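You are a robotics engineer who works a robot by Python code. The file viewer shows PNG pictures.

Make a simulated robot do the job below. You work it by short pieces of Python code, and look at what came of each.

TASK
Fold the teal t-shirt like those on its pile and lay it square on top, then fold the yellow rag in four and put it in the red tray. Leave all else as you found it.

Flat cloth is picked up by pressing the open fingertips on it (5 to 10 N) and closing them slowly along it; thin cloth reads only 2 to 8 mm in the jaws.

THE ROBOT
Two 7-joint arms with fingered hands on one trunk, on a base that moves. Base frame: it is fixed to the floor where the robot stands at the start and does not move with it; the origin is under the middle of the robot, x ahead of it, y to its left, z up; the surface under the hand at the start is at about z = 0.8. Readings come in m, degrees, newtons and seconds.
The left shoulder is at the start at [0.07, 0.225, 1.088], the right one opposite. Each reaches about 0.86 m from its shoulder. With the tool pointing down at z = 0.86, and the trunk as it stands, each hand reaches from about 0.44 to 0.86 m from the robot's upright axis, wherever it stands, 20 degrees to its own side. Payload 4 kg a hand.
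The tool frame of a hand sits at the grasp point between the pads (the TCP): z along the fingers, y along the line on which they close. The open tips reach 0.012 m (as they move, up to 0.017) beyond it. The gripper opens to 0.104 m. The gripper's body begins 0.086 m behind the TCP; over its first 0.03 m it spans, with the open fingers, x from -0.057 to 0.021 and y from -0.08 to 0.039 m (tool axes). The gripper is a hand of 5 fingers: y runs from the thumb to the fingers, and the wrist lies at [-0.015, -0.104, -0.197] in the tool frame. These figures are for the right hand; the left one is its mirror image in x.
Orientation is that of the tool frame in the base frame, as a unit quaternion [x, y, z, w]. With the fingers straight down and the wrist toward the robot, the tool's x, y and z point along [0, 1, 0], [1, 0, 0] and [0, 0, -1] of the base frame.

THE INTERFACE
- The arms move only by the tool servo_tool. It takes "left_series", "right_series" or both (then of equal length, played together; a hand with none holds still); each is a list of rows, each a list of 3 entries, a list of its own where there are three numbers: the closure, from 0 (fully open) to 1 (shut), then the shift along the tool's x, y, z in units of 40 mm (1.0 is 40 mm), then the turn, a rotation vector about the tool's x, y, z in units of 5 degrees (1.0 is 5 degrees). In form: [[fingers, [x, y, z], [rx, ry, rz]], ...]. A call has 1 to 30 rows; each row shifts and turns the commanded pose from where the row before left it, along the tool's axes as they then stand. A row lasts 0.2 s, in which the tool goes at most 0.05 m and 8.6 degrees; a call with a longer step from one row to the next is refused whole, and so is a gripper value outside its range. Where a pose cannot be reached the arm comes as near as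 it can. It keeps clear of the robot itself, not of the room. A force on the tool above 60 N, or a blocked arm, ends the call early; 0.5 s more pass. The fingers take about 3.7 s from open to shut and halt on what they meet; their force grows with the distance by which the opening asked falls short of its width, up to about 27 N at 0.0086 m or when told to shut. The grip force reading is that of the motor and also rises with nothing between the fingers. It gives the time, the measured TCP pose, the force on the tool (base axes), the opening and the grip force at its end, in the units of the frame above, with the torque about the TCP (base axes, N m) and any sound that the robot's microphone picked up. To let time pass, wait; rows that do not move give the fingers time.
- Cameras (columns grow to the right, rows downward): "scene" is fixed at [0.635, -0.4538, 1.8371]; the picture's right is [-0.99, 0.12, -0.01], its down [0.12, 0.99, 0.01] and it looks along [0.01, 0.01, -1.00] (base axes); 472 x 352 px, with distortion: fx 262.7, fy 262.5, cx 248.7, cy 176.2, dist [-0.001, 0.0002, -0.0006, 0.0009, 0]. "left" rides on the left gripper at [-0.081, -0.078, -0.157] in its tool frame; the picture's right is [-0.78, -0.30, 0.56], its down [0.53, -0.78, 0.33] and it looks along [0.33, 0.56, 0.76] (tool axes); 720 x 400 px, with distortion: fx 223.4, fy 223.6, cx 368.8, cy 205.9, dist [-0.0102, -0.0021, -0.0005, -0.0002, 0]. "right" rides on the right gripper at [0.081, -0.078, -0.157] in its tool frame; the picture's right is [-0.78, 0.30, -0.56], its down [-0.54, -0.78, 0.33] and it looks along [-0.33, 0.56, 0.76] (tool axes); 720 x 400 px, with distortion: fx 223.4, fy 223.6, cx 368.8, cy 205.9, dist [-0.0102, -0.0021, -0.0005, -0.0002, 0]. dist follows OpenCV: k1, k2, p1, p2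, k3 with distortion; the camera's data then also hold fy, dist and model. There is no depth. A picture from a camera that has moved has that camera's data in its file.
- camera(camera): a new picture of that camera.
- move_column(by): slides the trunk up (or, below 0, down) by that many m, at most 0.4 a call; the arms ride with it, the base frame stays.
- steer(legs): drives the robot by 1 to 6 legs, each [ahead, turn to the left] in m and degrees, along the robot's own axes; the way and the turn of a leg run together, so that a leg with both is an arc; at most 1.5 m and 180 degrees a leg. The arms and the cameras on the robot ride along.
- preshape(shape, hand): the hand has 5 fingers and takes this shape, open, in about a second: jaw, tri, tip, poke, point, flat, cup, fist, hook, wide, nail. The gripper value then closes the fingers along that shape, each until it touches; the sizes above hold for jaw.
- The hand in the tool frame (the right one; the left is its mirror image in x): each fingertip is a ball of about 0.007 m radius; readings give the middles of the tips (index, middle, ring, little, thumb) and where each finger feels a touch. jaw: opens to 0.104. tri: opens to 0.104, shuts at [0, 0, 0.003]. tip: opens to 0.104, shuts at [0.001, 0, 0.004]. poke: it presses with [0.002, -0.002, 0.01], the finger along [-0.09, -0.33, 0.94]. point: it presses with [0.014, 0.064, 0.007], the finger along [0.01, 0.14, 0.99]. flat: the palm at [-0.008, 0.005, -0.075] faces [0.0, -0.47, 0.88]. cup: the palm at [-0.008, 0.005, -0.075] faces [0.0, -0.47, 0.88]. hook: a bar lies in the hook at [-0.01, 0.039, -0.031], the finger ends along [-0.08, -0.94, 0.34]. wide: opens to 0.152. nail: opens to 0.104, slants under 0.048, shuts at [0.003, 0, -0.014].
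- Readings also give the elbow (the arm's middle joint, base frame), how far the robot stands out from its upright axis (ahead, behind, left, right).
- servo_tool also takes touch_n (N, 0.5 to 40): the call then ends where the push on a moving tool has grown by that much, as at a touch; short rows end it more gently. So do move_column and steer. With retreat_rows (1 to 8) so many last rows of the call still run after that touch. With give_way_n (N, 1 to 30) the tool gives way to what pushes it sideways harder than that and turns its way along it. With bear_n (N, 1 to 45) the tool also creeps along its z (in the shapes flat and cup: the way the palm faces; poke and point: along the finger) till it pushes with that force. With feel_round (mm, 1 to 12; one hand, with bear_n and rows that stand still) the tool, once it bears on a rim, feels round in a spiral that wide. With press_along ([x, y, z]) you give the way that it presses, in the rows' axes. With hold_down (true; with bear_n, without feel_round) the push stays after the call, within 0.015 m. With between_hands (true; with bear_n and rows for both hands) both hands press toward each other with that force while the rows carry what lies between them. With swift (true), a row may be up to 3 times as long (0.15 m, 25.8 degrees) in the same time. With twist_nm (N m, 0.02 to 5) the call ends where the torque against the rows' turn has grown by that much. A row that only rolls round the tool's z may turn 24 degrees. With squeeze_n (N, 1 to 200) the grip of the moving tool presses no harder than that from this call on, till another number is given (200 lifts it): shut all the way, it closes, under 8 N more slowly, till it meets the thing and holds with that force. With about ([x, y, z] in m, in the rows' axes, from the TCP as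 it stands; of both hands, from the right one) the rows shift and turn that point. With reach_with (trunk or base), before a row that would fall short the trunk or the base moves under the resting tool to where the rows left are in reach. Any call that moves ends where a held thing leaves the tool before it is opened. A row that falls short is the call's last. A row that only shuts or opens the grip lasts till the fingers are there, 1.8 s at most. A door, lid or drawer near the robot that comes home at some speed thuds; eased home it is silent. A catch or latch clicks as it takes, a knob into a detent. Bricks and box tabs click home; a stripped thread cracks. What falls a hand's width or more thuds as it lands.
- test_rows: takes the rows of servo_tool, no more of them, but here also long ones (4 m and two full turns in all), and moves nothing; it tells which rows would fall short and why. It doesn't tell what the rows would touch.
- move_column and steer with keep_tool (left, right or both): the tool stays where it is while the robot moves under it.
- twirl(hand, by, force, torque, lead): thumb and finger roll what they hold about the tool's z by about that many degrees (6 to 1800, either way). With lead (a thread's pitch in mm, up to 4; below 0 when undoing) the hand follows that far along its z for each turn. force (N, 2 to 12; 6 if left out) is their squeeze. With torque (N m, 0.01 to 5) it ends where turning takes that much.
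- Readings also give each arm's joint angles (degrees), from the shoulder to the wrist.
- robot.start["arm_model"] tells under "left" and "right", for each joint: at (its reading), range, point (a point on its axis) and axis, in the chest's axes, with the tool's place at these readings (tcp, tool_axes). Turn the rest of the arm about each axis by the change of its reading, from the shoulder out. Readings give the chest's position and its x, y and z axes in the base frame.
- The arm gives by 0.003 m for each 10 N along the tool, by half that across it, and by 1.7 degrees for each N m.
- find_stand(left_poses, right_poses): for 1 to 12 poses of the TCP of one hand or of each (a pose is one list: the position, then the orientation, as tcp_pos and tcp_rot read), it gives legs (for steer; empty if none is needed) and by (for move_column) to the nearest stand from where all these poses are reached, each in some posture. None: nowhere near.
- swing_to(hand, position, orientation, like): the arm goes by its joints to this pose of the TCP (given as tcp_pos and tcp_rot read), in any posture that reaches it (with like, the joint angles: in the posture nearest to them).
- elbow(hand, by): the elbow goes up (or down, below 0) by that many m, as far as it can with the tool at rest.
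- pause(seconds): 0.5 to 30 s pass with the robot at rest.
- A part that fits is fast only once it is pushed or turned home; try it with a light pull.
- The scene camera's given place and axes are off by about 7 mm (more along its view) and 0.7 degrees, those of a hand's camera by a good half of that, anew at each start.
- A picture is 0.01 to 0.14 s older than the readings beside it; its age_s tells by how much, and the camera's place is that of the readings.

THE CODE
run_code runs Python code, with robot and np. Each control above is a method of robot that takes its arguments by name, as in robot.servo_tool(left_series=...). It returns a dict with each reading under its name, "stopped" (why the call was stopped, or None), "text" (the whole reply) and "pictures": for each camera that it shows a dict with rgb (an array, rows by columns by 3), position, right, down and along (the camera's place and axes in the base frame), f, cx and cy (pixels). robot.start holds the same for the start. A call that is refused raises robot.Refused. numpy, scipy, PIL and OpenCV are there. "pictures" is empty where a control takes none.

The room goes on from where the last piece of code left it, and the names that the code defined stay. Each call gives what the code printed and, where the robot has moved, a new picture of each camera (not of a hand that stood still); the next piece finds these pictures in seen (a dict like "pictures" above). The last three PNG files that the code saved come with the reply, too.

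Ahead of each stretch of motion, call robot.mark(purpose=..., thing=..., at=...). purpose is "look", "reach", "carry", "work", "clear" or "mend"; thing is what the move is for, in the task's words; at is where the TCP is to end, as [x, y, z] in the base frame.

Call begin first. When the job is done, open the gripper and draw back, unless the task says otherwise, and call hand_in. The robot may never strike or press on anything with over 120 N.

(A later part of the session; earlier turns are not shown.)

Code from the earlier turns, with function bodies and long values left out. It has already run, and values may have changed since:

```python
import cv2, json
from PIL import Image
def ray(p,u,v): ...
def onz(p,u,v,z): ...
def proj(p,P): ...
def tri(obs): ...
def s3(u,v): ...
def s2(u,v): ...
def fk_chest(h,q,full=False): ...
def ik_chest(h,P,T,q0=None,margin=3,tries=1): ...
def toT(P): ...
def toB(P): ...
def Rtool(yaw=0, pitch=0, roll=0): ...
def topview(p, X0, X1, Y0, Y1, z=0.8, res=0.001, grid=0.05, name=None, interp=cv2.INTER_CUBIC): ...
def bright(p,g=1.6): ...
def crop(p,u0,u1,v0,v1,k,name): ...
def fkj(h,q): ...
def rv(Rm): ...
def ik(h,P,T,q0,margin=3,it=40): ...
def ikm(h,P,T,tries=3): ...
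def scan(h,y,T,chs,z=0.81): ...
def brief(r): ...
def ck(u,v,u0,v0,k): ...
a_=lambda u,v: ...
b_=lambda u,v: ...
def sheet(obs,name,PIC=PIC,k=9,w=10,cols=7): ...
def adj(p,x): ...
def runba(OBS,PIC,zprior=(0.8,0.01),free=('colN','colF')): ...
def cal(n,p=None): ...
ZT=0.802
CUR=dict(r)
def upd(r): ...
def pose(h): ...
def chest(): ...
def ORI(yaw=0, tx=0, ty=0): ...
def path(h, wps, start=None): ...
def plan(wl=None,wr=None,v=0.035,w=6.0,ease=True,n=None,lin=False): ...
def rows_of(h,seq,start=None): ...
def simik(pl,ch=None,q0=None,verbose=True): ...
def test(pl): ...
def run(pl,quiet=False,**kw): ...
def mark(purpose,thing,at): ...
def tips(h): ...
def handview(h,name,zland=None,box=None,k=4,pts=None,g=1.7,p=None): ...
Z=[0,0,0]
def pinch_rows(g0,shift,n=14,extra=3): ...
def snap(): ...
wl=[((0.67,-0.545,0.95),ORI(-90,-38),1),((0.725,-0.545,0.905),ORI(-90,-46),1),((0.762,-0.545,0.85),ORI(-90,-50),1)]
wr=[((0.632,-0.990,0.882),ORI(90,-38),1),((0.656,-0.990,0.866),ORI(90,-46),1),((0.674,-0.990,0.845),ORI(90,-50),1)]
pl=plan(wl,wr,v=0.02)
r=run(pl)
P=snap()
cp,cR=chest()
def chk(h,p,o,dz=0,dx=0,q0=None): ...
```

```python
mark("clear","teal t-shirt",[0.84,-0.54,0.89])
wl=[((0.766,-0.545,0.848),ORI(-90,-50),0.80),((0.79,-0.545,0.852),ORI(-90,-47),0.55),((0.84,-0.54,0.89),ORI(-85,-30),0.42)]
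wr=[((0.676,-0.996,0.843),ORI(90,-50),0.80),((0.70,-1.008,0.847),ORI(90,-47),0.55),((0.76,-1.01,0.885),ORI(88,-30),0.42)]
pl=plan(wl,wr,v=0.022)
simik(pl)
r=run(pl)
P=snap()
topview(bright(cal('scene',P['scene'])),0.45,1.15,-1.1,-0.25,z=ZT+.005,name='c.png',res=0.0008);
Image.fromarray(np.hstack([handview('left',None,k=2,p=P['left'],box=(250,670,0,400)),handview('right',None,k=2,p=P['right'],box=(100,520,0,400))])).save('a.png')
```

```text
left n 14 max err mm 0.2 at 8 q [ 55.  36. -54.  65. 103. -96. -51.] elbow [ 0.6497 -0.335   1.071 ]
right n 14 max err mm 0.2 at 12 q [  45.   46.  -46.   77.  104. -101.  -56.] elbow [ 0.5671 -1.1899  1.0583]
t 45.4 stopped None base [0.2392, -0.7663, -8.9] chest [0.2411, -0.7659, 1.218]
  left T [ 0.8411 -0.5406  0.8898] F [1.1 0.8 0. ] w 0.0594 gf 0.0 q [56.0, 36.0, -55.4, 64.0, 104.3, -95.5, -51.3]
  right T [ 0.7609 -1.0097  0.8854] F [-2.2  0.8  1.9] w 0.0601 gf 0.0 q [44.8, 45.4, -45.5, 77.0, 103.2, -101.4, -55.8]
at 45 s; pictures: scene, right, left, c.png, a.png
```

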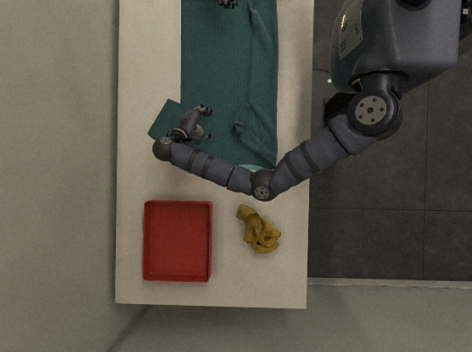

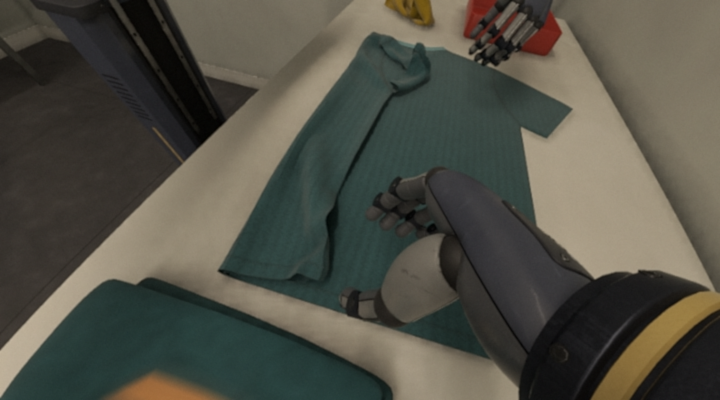

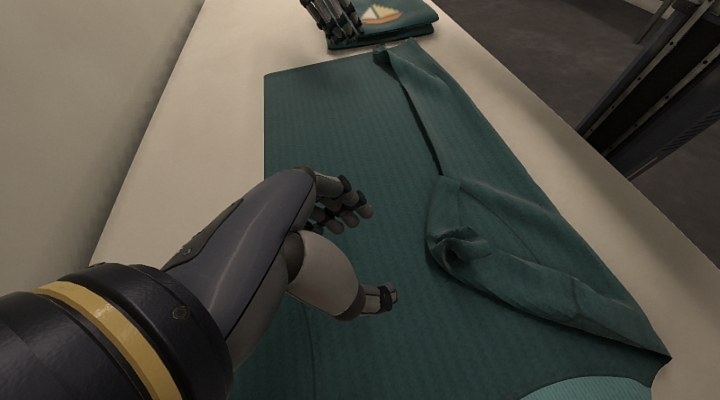

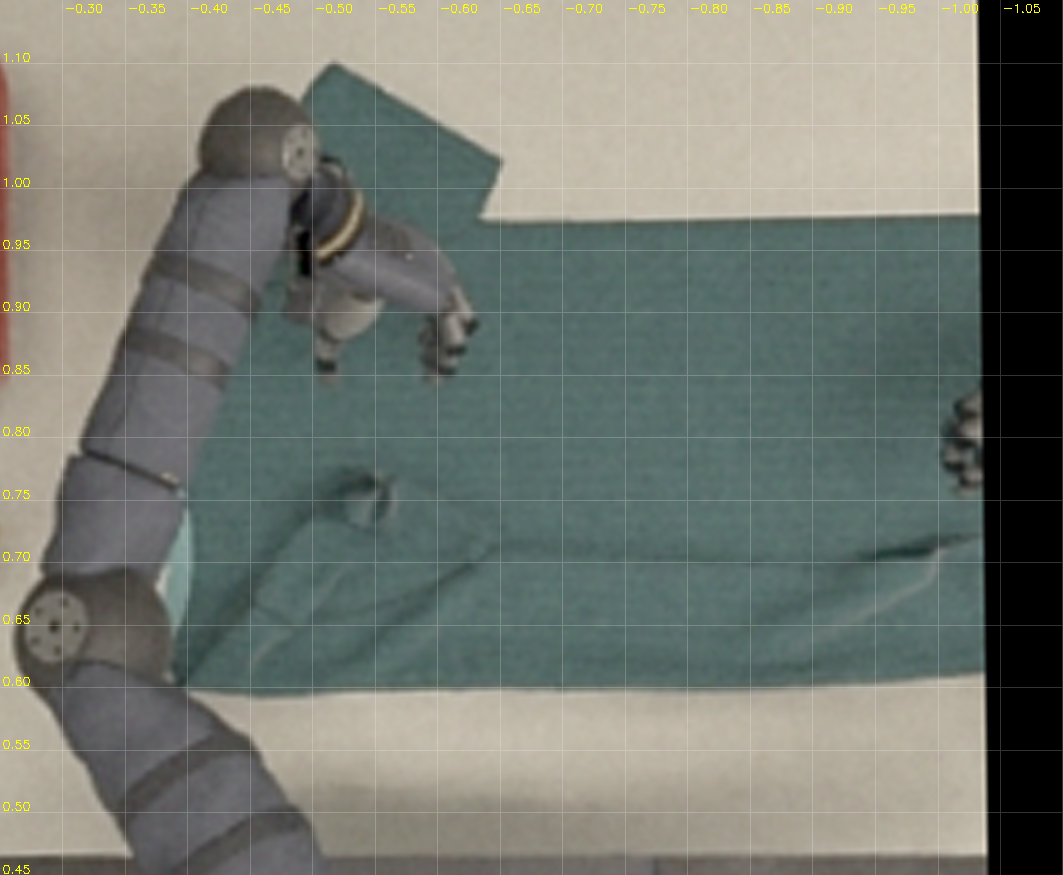

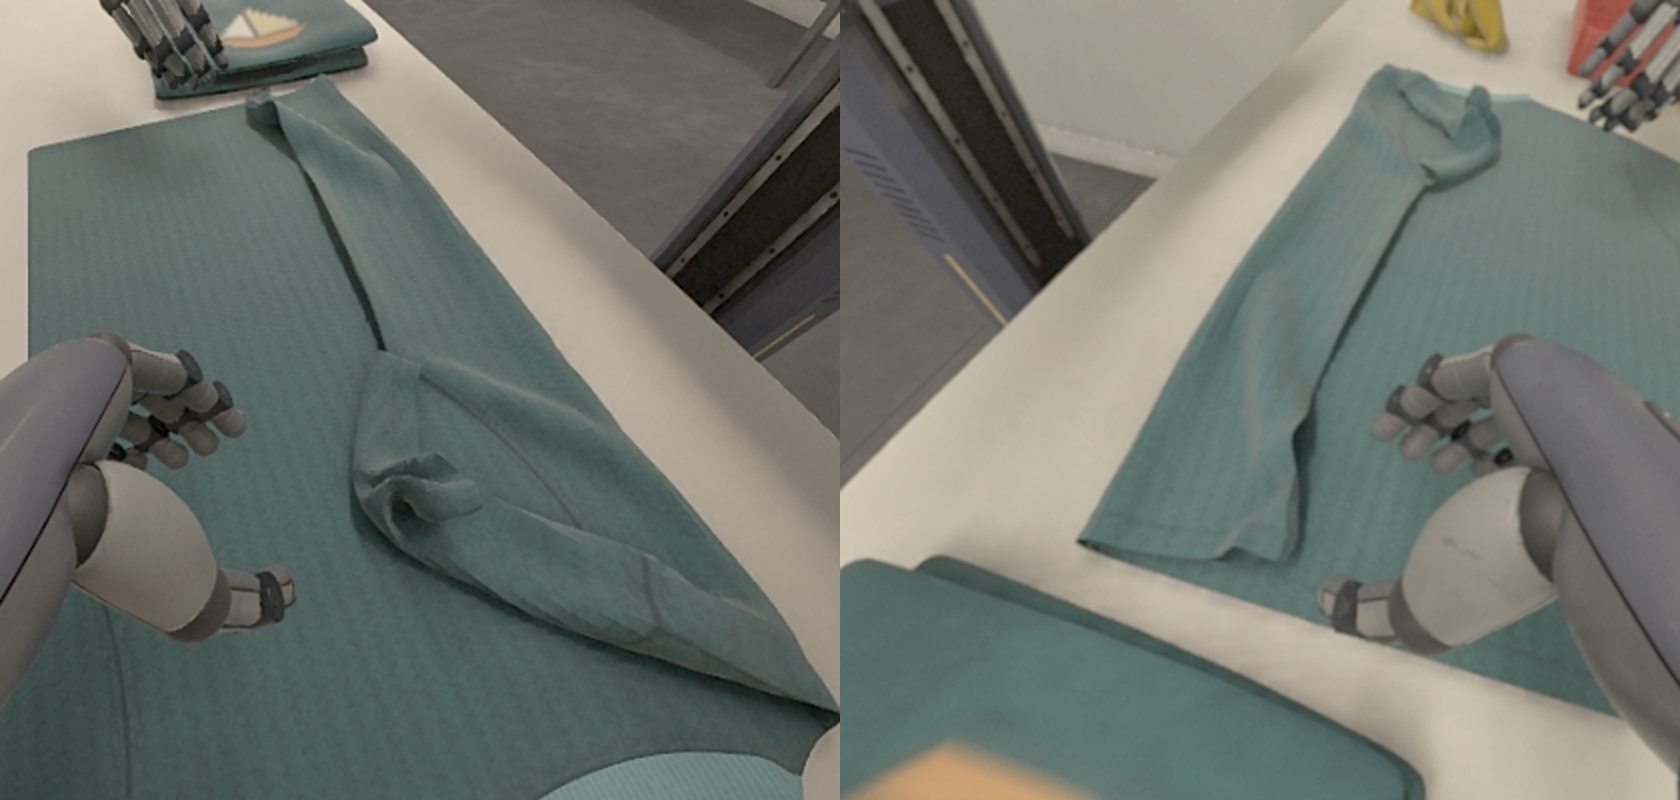

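```python
def zoom(p,box,k,name=None,g=1.9,step=10,sharp=True):
    u0,u1,v0,v1=box;im=bright(p,g)['rgb'][v0:v1,u0:u1].astype(np.float32)
    lo,hi=np.percentile(im,0.5),np.percentile(im,99.7);im=np.clip((im-lo)/(hi-lo)*235+10,0,255).astype(np.uint8)
    big=cv2.resize(im,None,fx=k,fy=k,interpolation=cv2.INTER_CUBIC)
    for u in range((u0//step+1)*step,u1,step):
        x=int((u-u0+.5)*k);cv2.line(big,(x,0),(x,6),(255,255,0),1);cv2.putText(big,str(u),(x-12,18),0,0.38,(255,255,0),1)
    for v in range((v0//step+1)*step,v1,step):
        y=int((v-v0+.5)*k);cv2.line(big,(0,y),(6,y),(255,255,0),1);cv2.putText(big,str(v),(8,y+4),0,0.38,(255,255,0),1)
    if name: Image.fromarray(big).save(name)
    return big
zoom(P['left'],(405,565,160,330),6,'a.png');zoom(P['right'],(360,450,25,110),10,'b.png');zoom(P['scene'],(215,280,100,165),12,'c.png');
```

```text
at 45 s; pictures: a.png, b.png, c.png
```

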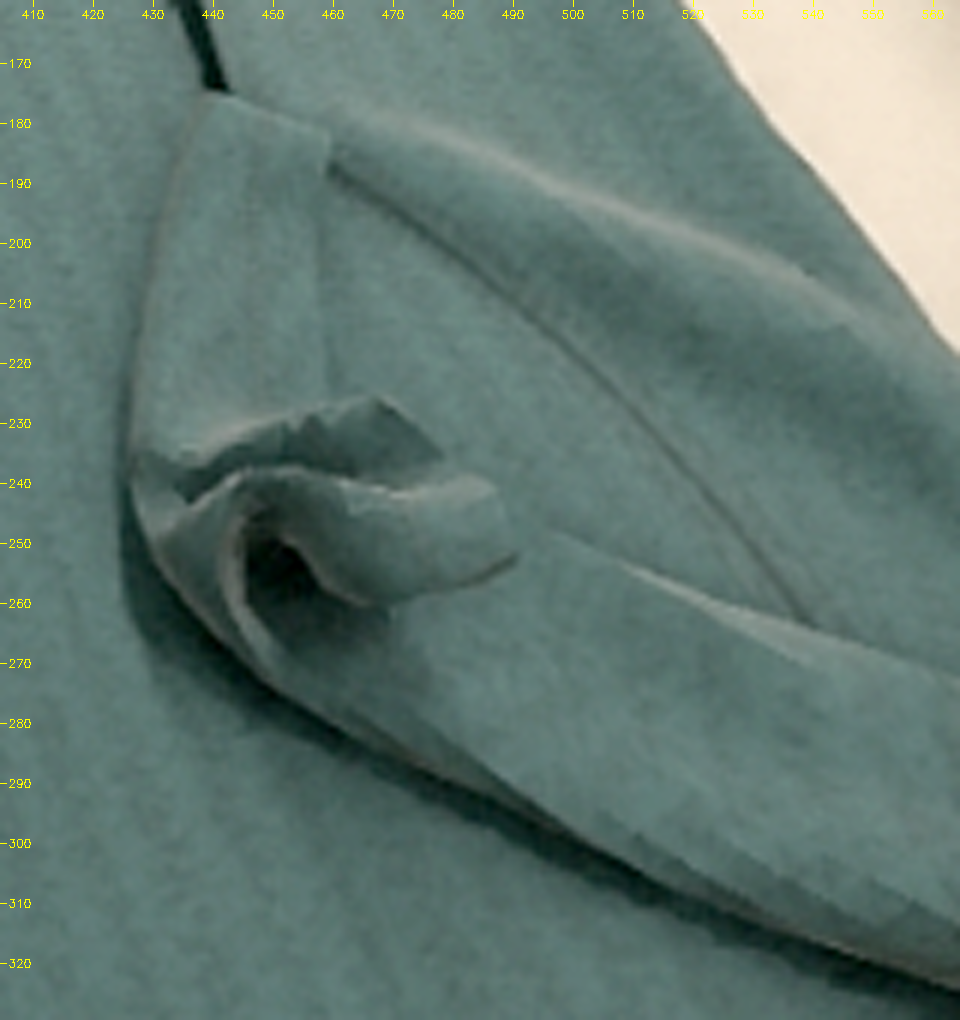

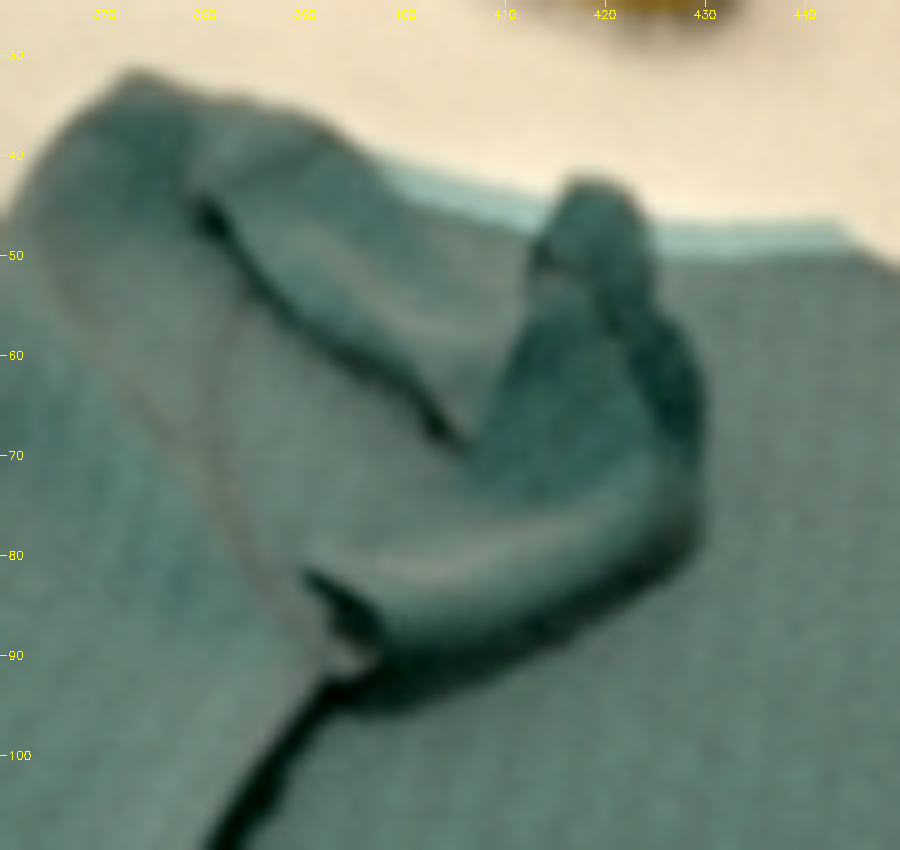

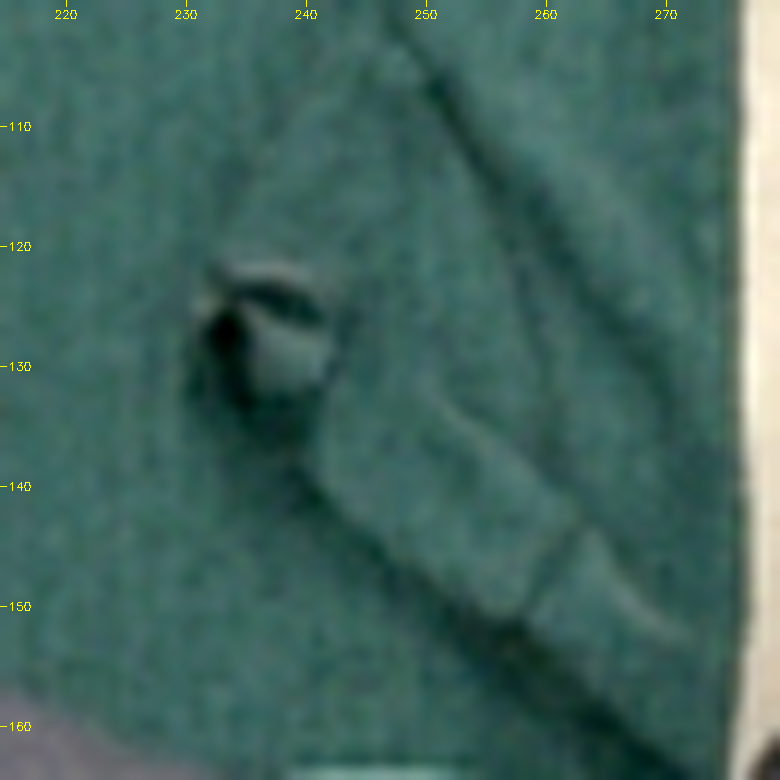

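```python
C={c:cal(c,P[c]) for c in P}
def T3(**kw):
    X,e=tri([(C[c],*uv) for c,uv in kw.items()]);return toT(X),np.round(e,4)
print('top',T3(left=(484,245),right=(418,44),scene=(240,129)))
print('top2',T3(left=(468,226),right=(414,52),scene=(238,122)))
print('armpit',T3(left=(440,175),right=(393,92),scene=(247,103)))
print('corner',T3(left=(460,183),right=(390,82)))
print('base',T3(left=(427,245),right=(429,78),scene=(231,125)))
print('seam ridge',T3(left=(577,287),scene=(263,143)))
```

```text
top (array([ 0.734, -0.526,  0.862]), array([0.0031, 0.0008, 0.0033]))
top2 (array([ 0.7366, -0.5519,  0.8559]), array([0.0043, 0.0061, 0.0077]))
armpit (array([ 0.7145, -0.6423,  0.8136]), array([0.0052, 0.0011, 0.0049]))
corner (array([ 0.7007, -0.6219,  0.8208]), array([0.0005, 0.0005]))
base (array([ 0.7739, -0.5523,  0.8137]), array([0.0011, 0.0024, 0.0014]))
seam ridge (array([ 0.6494, -0.4754,  0.8287]), array([0.0079, 0.0079]))
at 45 s; pictures: none, as the robot has not moved
```

```python
mark("mend","teal t-shirt",[0.86,-0.535,0.84])
wl=[((0.77,-0.543,0.905),ORI(-55,-10),0.6),((0.685,-0.546,0.885),ORI(-28,0),0.8),((0.682,-0.546,0.838),ORI(-22,0),0.8),((0.74,-0.544,0.826),ORI(-20,0),0.8),((0.825,-0.538,0.823),ORI(-20,0),0.8),((0.89,-0.535,0.86),ORI(-25,0),0.6)]
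pR,RR=pose('right');pE=np.array([0.955,-1.012,0.846])
wr=[(pR+(pE-pR)*f,ORI(88-3*f,-30*(1-f)),0.42) for f in (0.2,0.4,0.52,0.66,0.84,1.0)]
pl=plan(wl,wr,v=0.028)
simik(pl);t=test(pl)
if 'every row is in reach' in t['text']:
    r=run(pl)
    P=snap()
    topview(bright(cal('scene',P['scene'])),0.45,1.15,-1.1,-0.25,z=ZT+.005,name='c.png',res=0.0008);
    Image.fromarray(np.hstack([handview('left',None,k=2,p=P['left'],box=(250,670,0,400)),handview('right',None,k=2,p=P['right'],box=(100,520,0,400),zland=ZT+.002)])).save('a.png')
```

```text
left n 26 max err mm 3.1 at 12 q [ 41.  51. -55. 104.  46. -57.  25.] elbow [ 0.5726 -0.2673  1.0604]
right n 26 max err mm 0.3 at 17 q [ 59.  28. -46.  41.  89. -83. -87.] elbow [ 0.652  -1.1097  1.0762]
every row is in reach
left fingertips at the last pose, as now bent (base frame): [[0.846, -0.664, 0.855], [0.855, -0.649, 0.855], [0.865, -0.635, 0.859], [0.875, -0.624, 0.871], [0.786, -0.619, 0.857]]
right fingertips at the last pose, as now bent (base frame): [[0.825, -1.084, 0.841], [0.842, -1.088, 0.841], [0.858, -1.091, 0.845], [0.873, -1.092, 0.857], [0.815, -1.158, 0.842]]
t 50.8 stopped None base [0.2392, -0.7663, -8.9] chest [0.2409, -0.766, 1.2186]
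  left T [ 0.8891 -0.5347  0.8597] F [ 0.4 -0.1 -1.3] w 0.04 gf 0.0 q [41.7, 51.2, -55.6, 104.4, 46.5, -56.9, 25.4]
  right T [ 0.954  -1.0129  0.8448] F [ 0.6  1.2 -1.4] w 0.0601 gf 0.0 q [58.8, 28.1, -45.6, 40.7, 88.9, -83.1, -87.3]
at 51 s; pictures: scene, right, left, c.png, a.png
```

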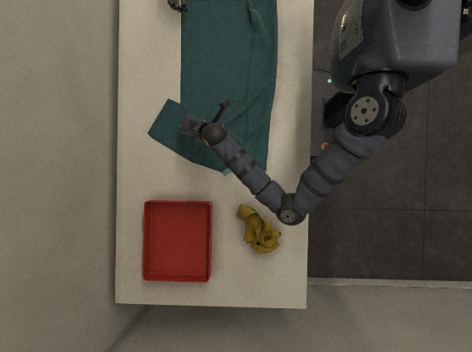

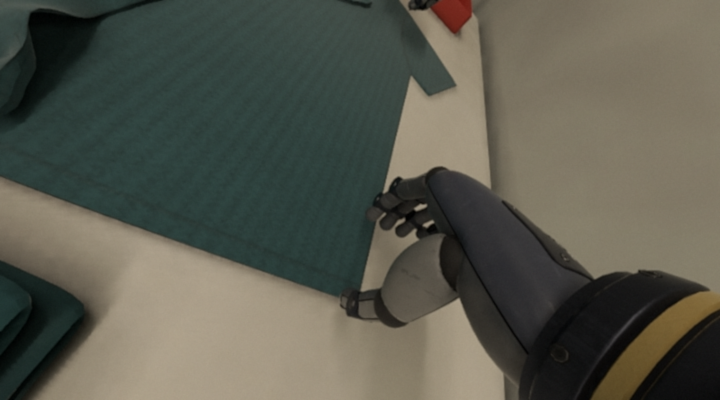

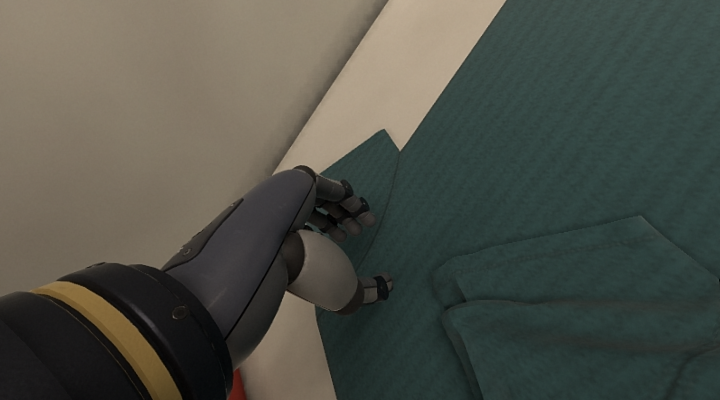

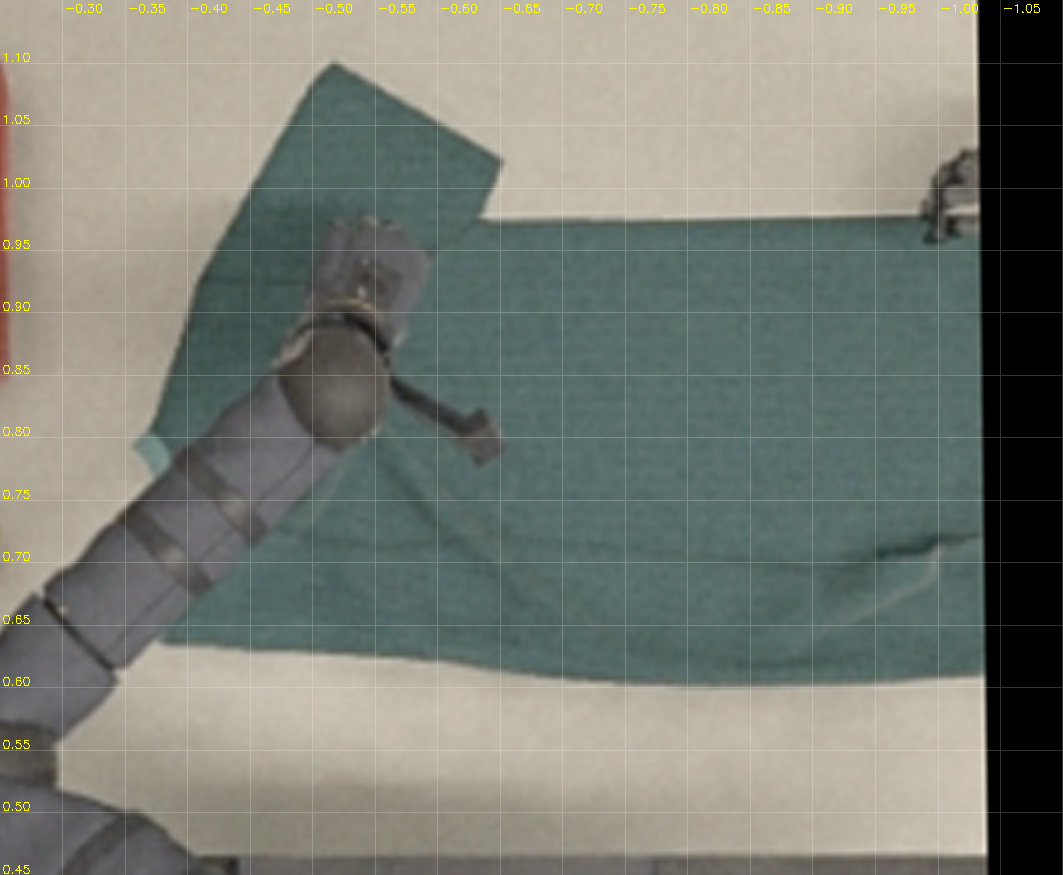

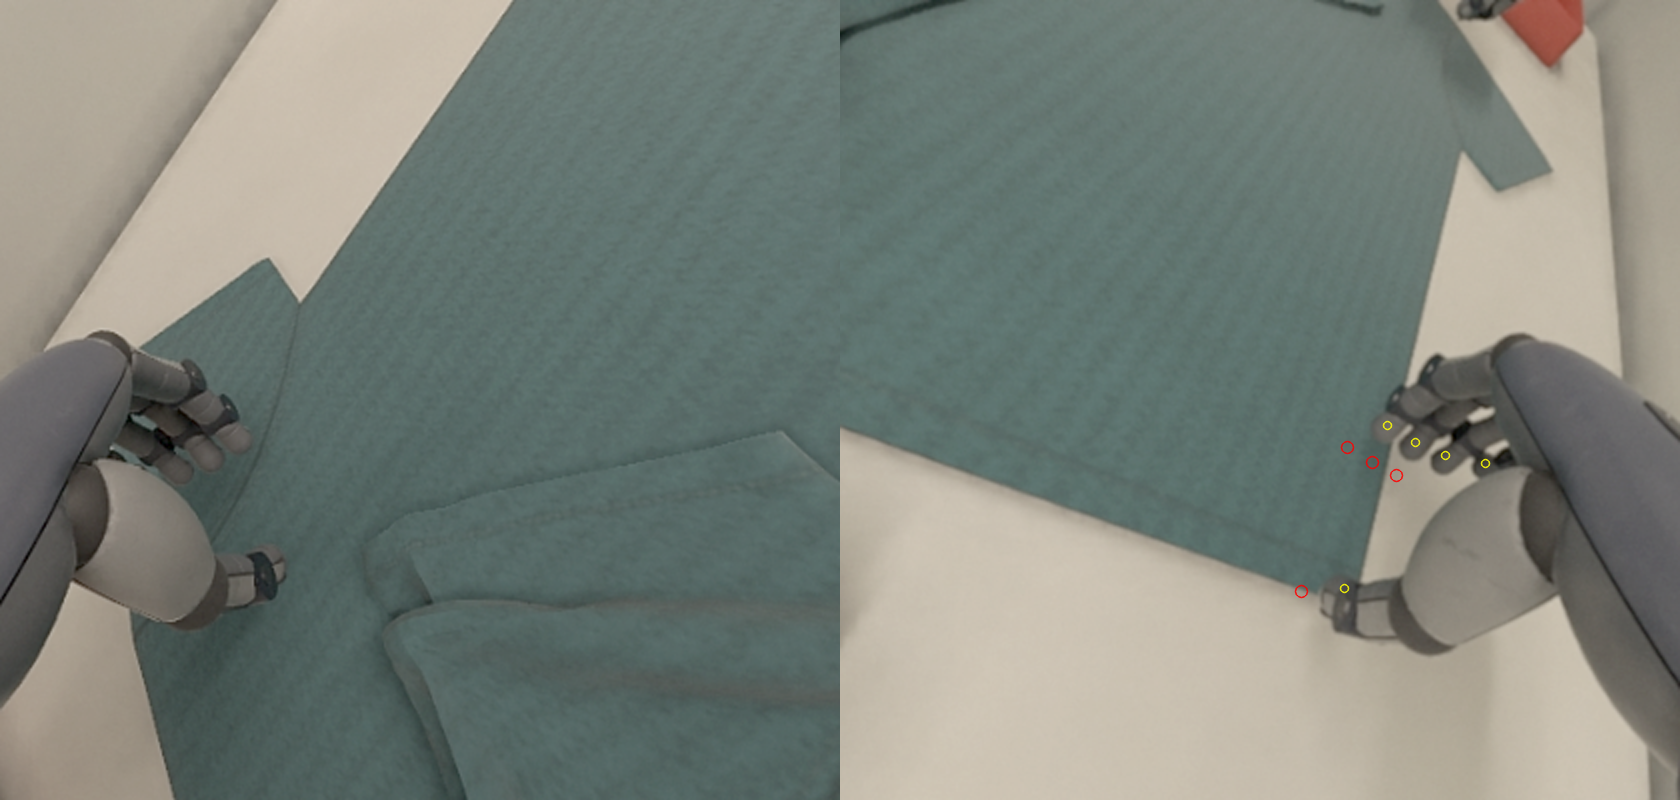

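```python
C={c:cal(c,P[c]) for c in P}
def stretch(p,g=1.6,lo=25,hi=110):
    q=dict(p);q['rgb']=np.clip((p['rgb'].astype(np.float32)-[lo-15,lo,lo])/(hi-lo)*255,0,255).astype(np.uint8);return q
topview(stretch(C['left'],lo=25,hi=85),0.6,0.95,-0.8,-0.35,z=ZT+.008,name='a.png',res=0.0005);
topview(stretch(C['scene'],lo=35,hi=100),0.55,1.0,-0.85,-0.3,z=ZT+.008,name='b.png',res=0.0006);
zoom(P['right'],(0,440,0,130),3,'c.png',step=20);
```

```text
at 51 s; pictures: a.png, b.png, c.png
```

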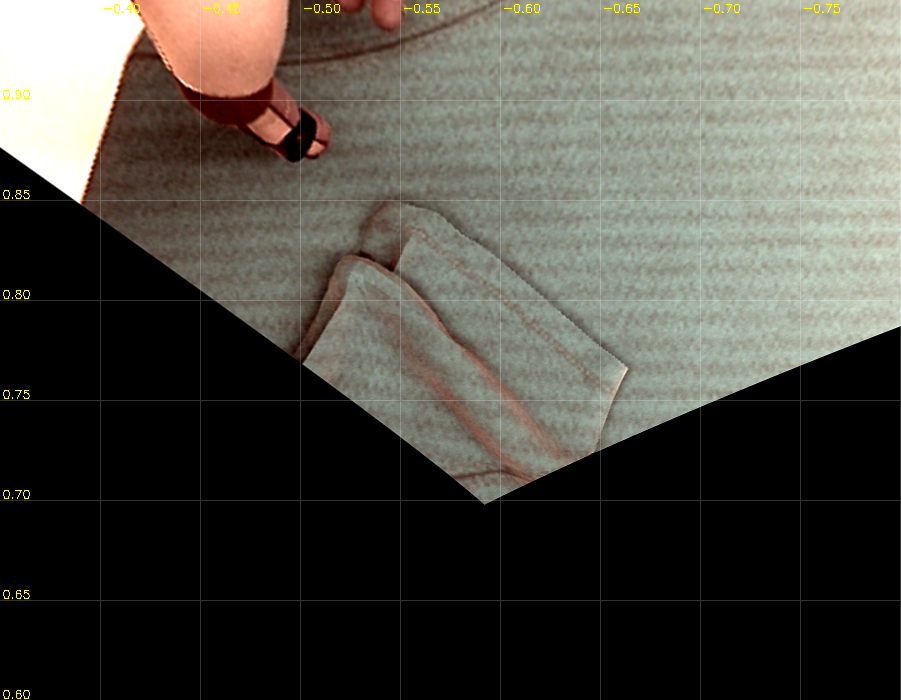

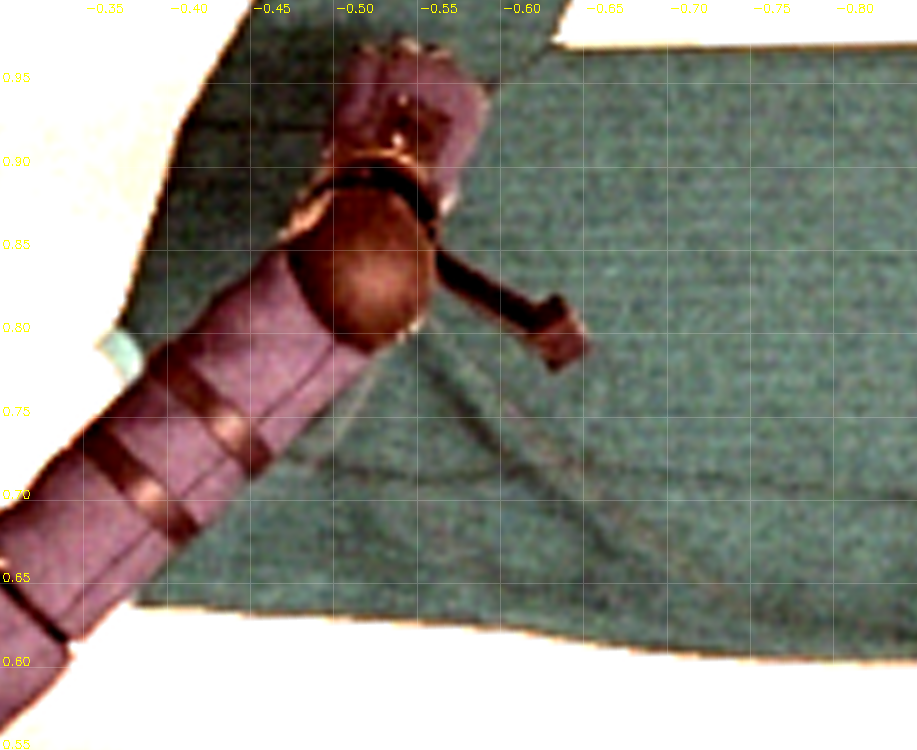

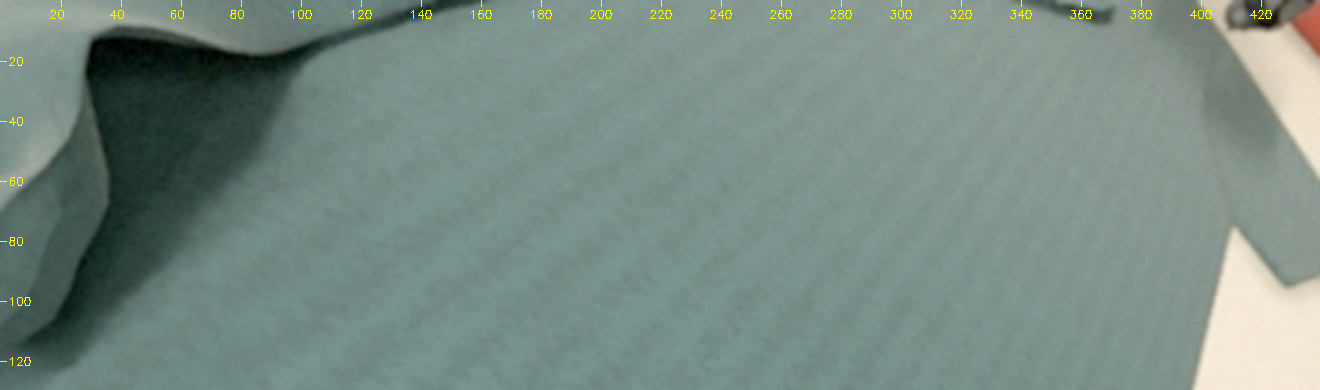

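```python
mark("mend","teal t-shirt",[0.66,-0.495,0.817])
pl=plan(wl=[((0.79,-0.522,0.858),ORI(-32),0.8),((0.737,-0.515,0.842),ORI(-35),0.88),((0.735,-0.515,0.823),ORI(-35),0.88)],v=0.025)
simik(pl);r=run(pl)
r=upd(robot.servo_tool(left_series=[[0.88,Z,Z]]*5,bear_n=2.5));brief(r)
p,R=pose('left')
pl=plan(wl=[(p+[-0.025,0.006,0],ORI(-32),0.88)],v=0.008);r=run(pl)
P=snap();C={c:cal(c,P[c]) for c in P}
topview(bright(C['scene']),0.45,1.15,-1.1,-0.25,z=ZT+.005,name='c.png',res=0.0008);
zoom(P['left'],(280,720,100,400),3,'a.png',step=20);
```

```text
left n 10 max err mm 0.3 at 1 q [ 23.  71. -58. 126.  36. -42.  31.] elbow [ 0.4784 -0.2047  1.1072]
t 53.2 stopped None base [0.2392, -0.7663, -8.9] chest [0.2409, -0.7658, 1.2186]
  left T [ 0.7356 -0.5141  0.8229] F [-0.1  1.7  0.4] w 0.0131 gf 0.0 q [22.0, 70.5, -56.7, 126.3, 36.5, -42.4, 30.5]
  right T [ 0.9539 -1.0129  0.8448] F [ 0.3  0.6 -1.6] w 0.0601 gf 0.0 q [58.7, 28.1, -45.6, 40.8, 88.9, -83.1, -87.2]
t 54.7 stopped None base [0.2392, -0.7663, -8.9] chest [0.2408, -0.7659, 1.2186]
  left T [ 0.7353 -0.5143  0.8177] F [-0.1  1.4  0. ] w 0.013 gf 0.1 q [21.5, 70.1, -56.9, 125.7, 35.8, -42.0, 30.5]
  right T [ 0.9538 -1.013   0.8448] F [ 0.2  0.6 -1.6] w 0.0601 gf 0.1 q [58.7, 28.1, -45.6, 40.7, 88.9, -83.1, -87.2]
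t 55.9 stopped None base [0.2392, -0.7663, -8.9] chest [0.2408, -0.7659, 1.2186]
  left T [ 0.7105 -0.5081  0.8177] F [ 0.8  0.9 -1. ] w 0.013 gf 0.0 q [15.7, 73.4, -55.5, 130.0, 27.3, -41.4, 39.2]
  right T [ 0.9539 -1.013   0.8448] F [ 0.3  0.6 -1.7] w 0.0601 gf 0.1 q [58.7, 28.1, -45.6, 40.7, 88.9, -83.1, -87.2]
at 56 s; pictures: scene, left, c.png, a.png
```

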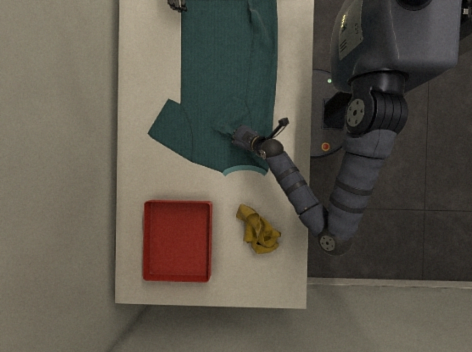

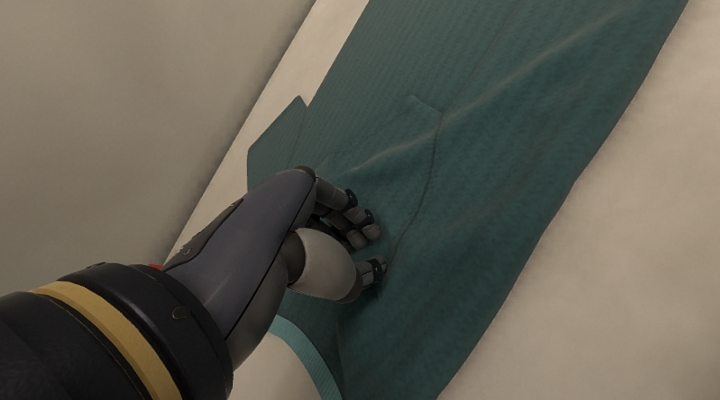

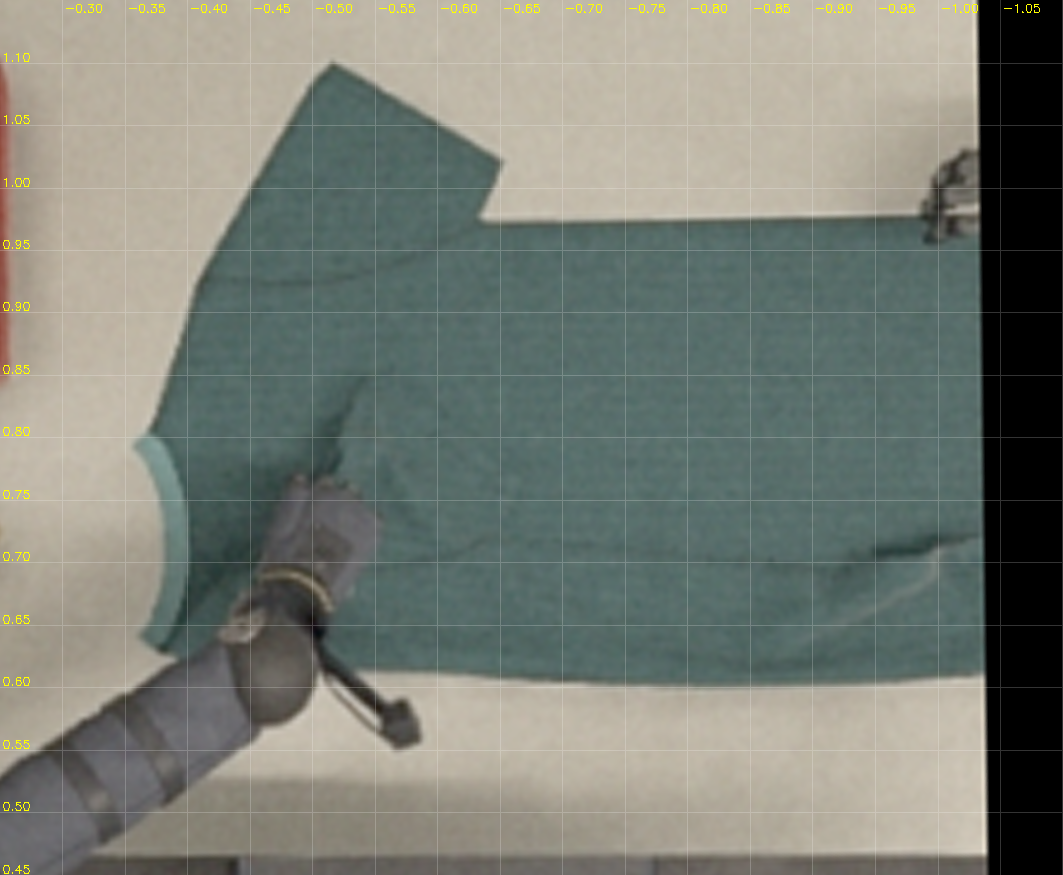

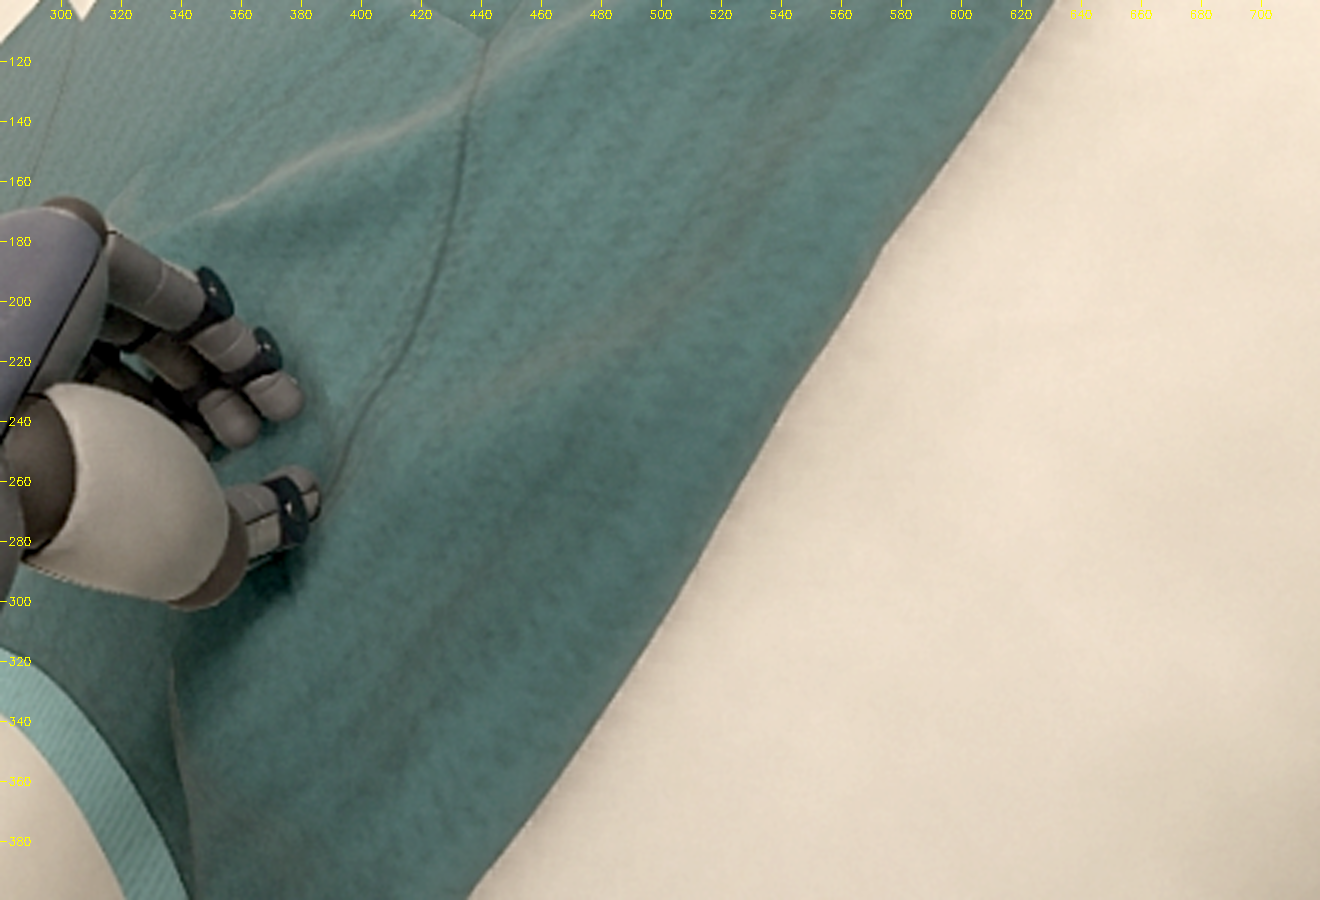

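```python
p,R=pose('left')
pl=plan(wl=[(p+[-0.05,0.010,0],ORI(-29),0.88)],v=0.009);simik(pl);t=test(pl)
r=run(pl)
P=snap();C={c:cal(c,P[c]) for c in P}
topview(bright(C['scene']),0.45,1.15,-1.1,-0.25,z=ZT+.005,name='c.png',res=0.0008);
topview(bright(C['left']),0.5,0.9,-0.95,-0.3,z=ZT+.005,name='a.png',res=0.0006);
```

```text
left n 8 max err mm 0.2 at 6 q [  6.  80. -55. 137.  13. -41.  54.] elbow [ 0.4398 -0.1873  1.1446]
every row is in reach
left fingertips at the last pose, as now bent (base frame): [[0.603, -0.588, 0.814], [0.613, -0.575, 0.814], [0.622, -0.562, 0.818], [0.633, -0.55, 0.829], [0.583, -0.567, 0.815]]
t 58.1 stopped None base [0.2392, -0.7663, -8.9] chest [0.2408, -0.7659, 1.2186]
  left T [ 0.6602 -0.4983  0.818 ] F [ 0.7  0.6 -1.2] w 0.013 gf 0.0 q [5.5, 79.6, -54.3, 137.0, 12.8, -41.1, 54.6]
  right T [ 0.9539 -1.013   0.8448] F [ 0.2  0.6 -1.6] w 0.0601 gf 0.0 q [58.7, 28.1, -45.6, 40.7, 88.9, -83.1, -87.2]
at 58 s; pictures: scene, left, c.png, a.png
```

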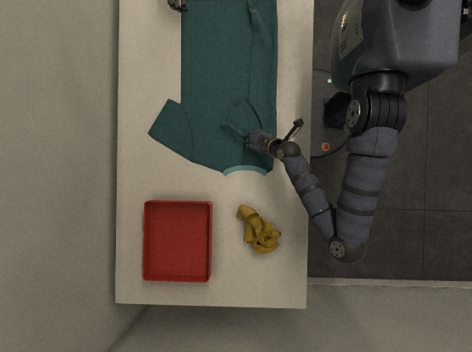

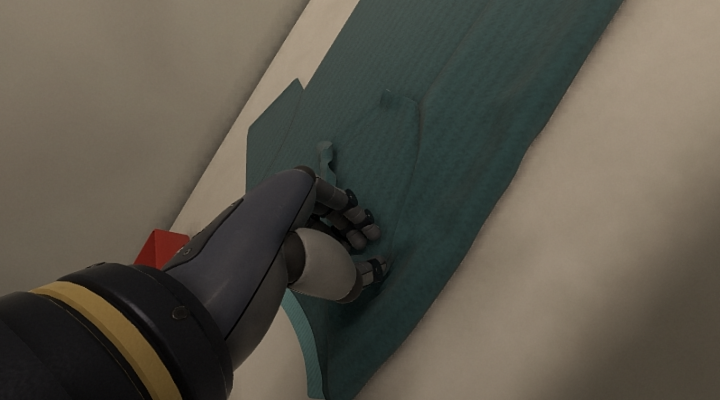

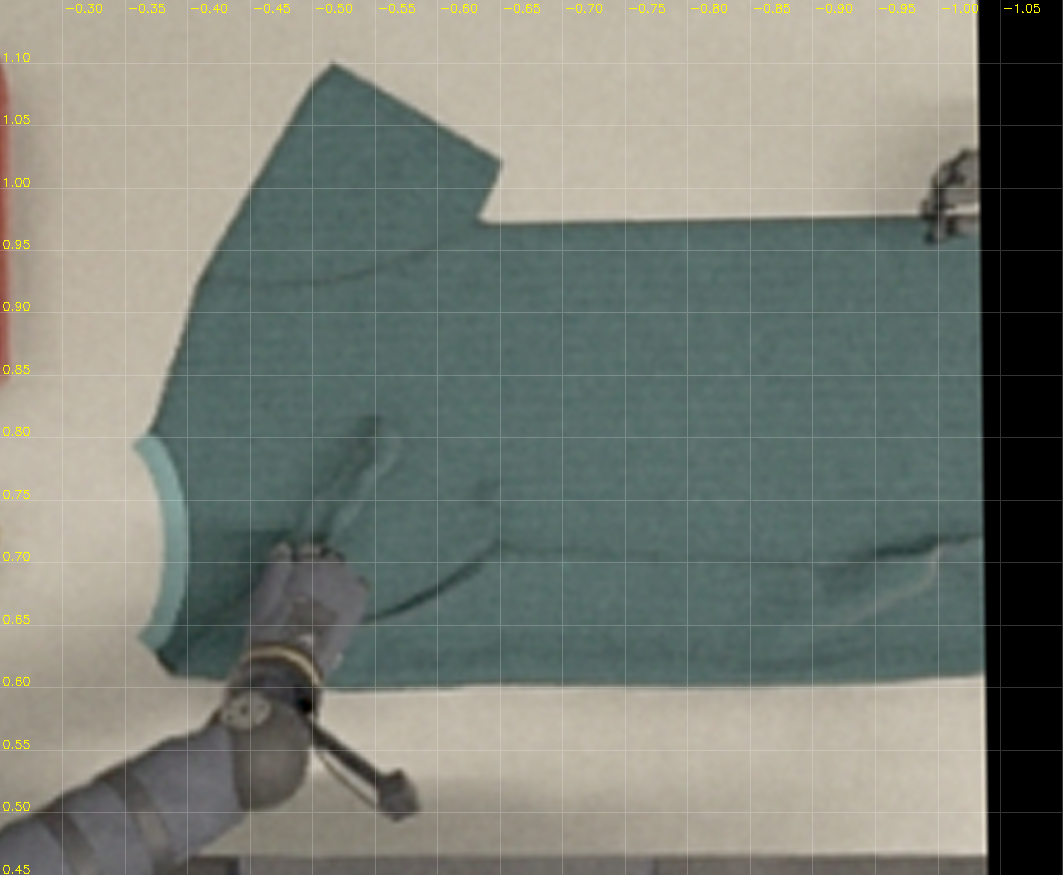

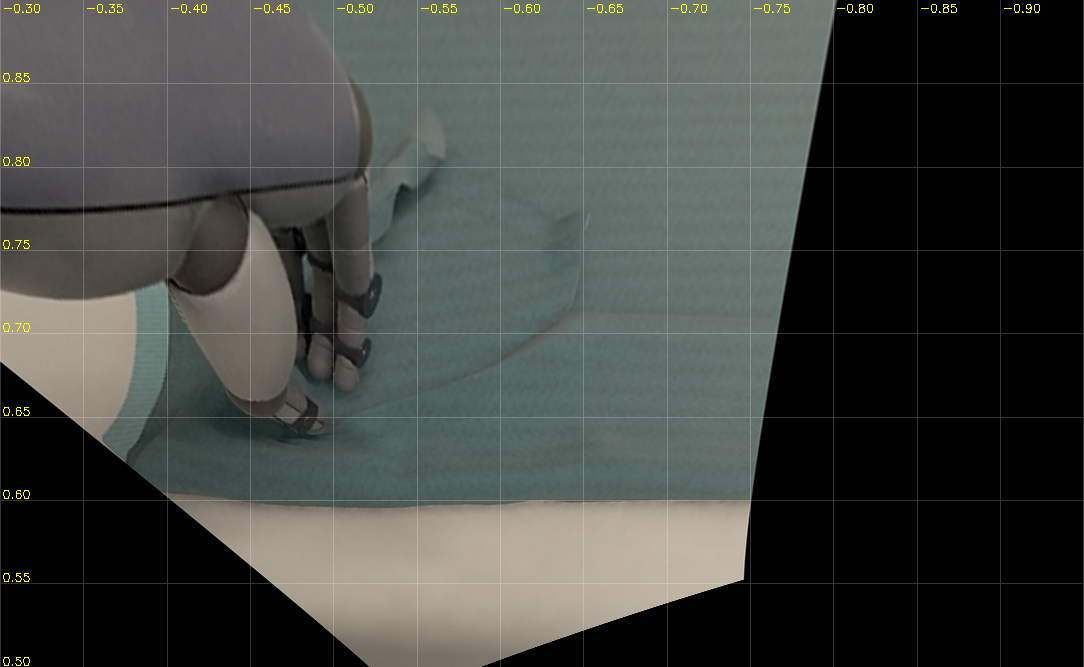

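```python
mark("mend","teal t-shirt",[0.63,-0.445,0.818])
pl=plan(wl=[((0.661,-0.493,0.834),ORI(-38),0.88),((0.665,-0.455,0.838),ORI(-62),0.88),((0.667,-0.449,0.8178),ORI(-68),0.88),((0.645,-0.446,0.8175),ORI(-65),0.88),((0.629,-0.444,0.8175),ORI(-62),0.88)],v=0.01)
simik(pl);t=test(pl)
if 'every row is in reach' in t['text']:
    r=run(pl)
    P=snap();C={c:cal(c,P[c]) for c in P}
    topview(bright(C['left']),0.5,0.9,-0.95,-0.3,z=ZT+.005,name='a.png',res=0.0006);
```

```text
left n 15 max err mm 0.3 at 14 q [ 12.  93. -61. 127.  85. -16. -37.] elbow [ 0.4303 -0.1782  1.2204]
every row is in reach
left fingertips at the last pose, as now bent (base frame): [[0.57, -0.533, 0.813], [0.586, -0.527, 0.813], [0.601, -0.521, 0.817], [0.617, -0.517, 0.829], [0.566, -0.504, 0.814]]
t 61.7 stopped None base [0.2392, -0.7663, -8.9] chest [0.2409, -0.7659, 1.2186]
  left T [ 0.629  -0.444   0.8172] F [ 1.   0.8 -0.4] w 0.0139 gf 0.1 q [11.0, 93.0, -60.7, 127.4, 85.2, -16.1, -37.6]
  right T [ 0.9539 -1.013   0.8447] F [ 0.1  0.8 -1.9] w 0.0601 gf 0.0 q [58.7, 28.1, -45.6, 40.7, 88.9, -83.1, -87.2]
at 62 s; pictures: scene, left, a.png
```

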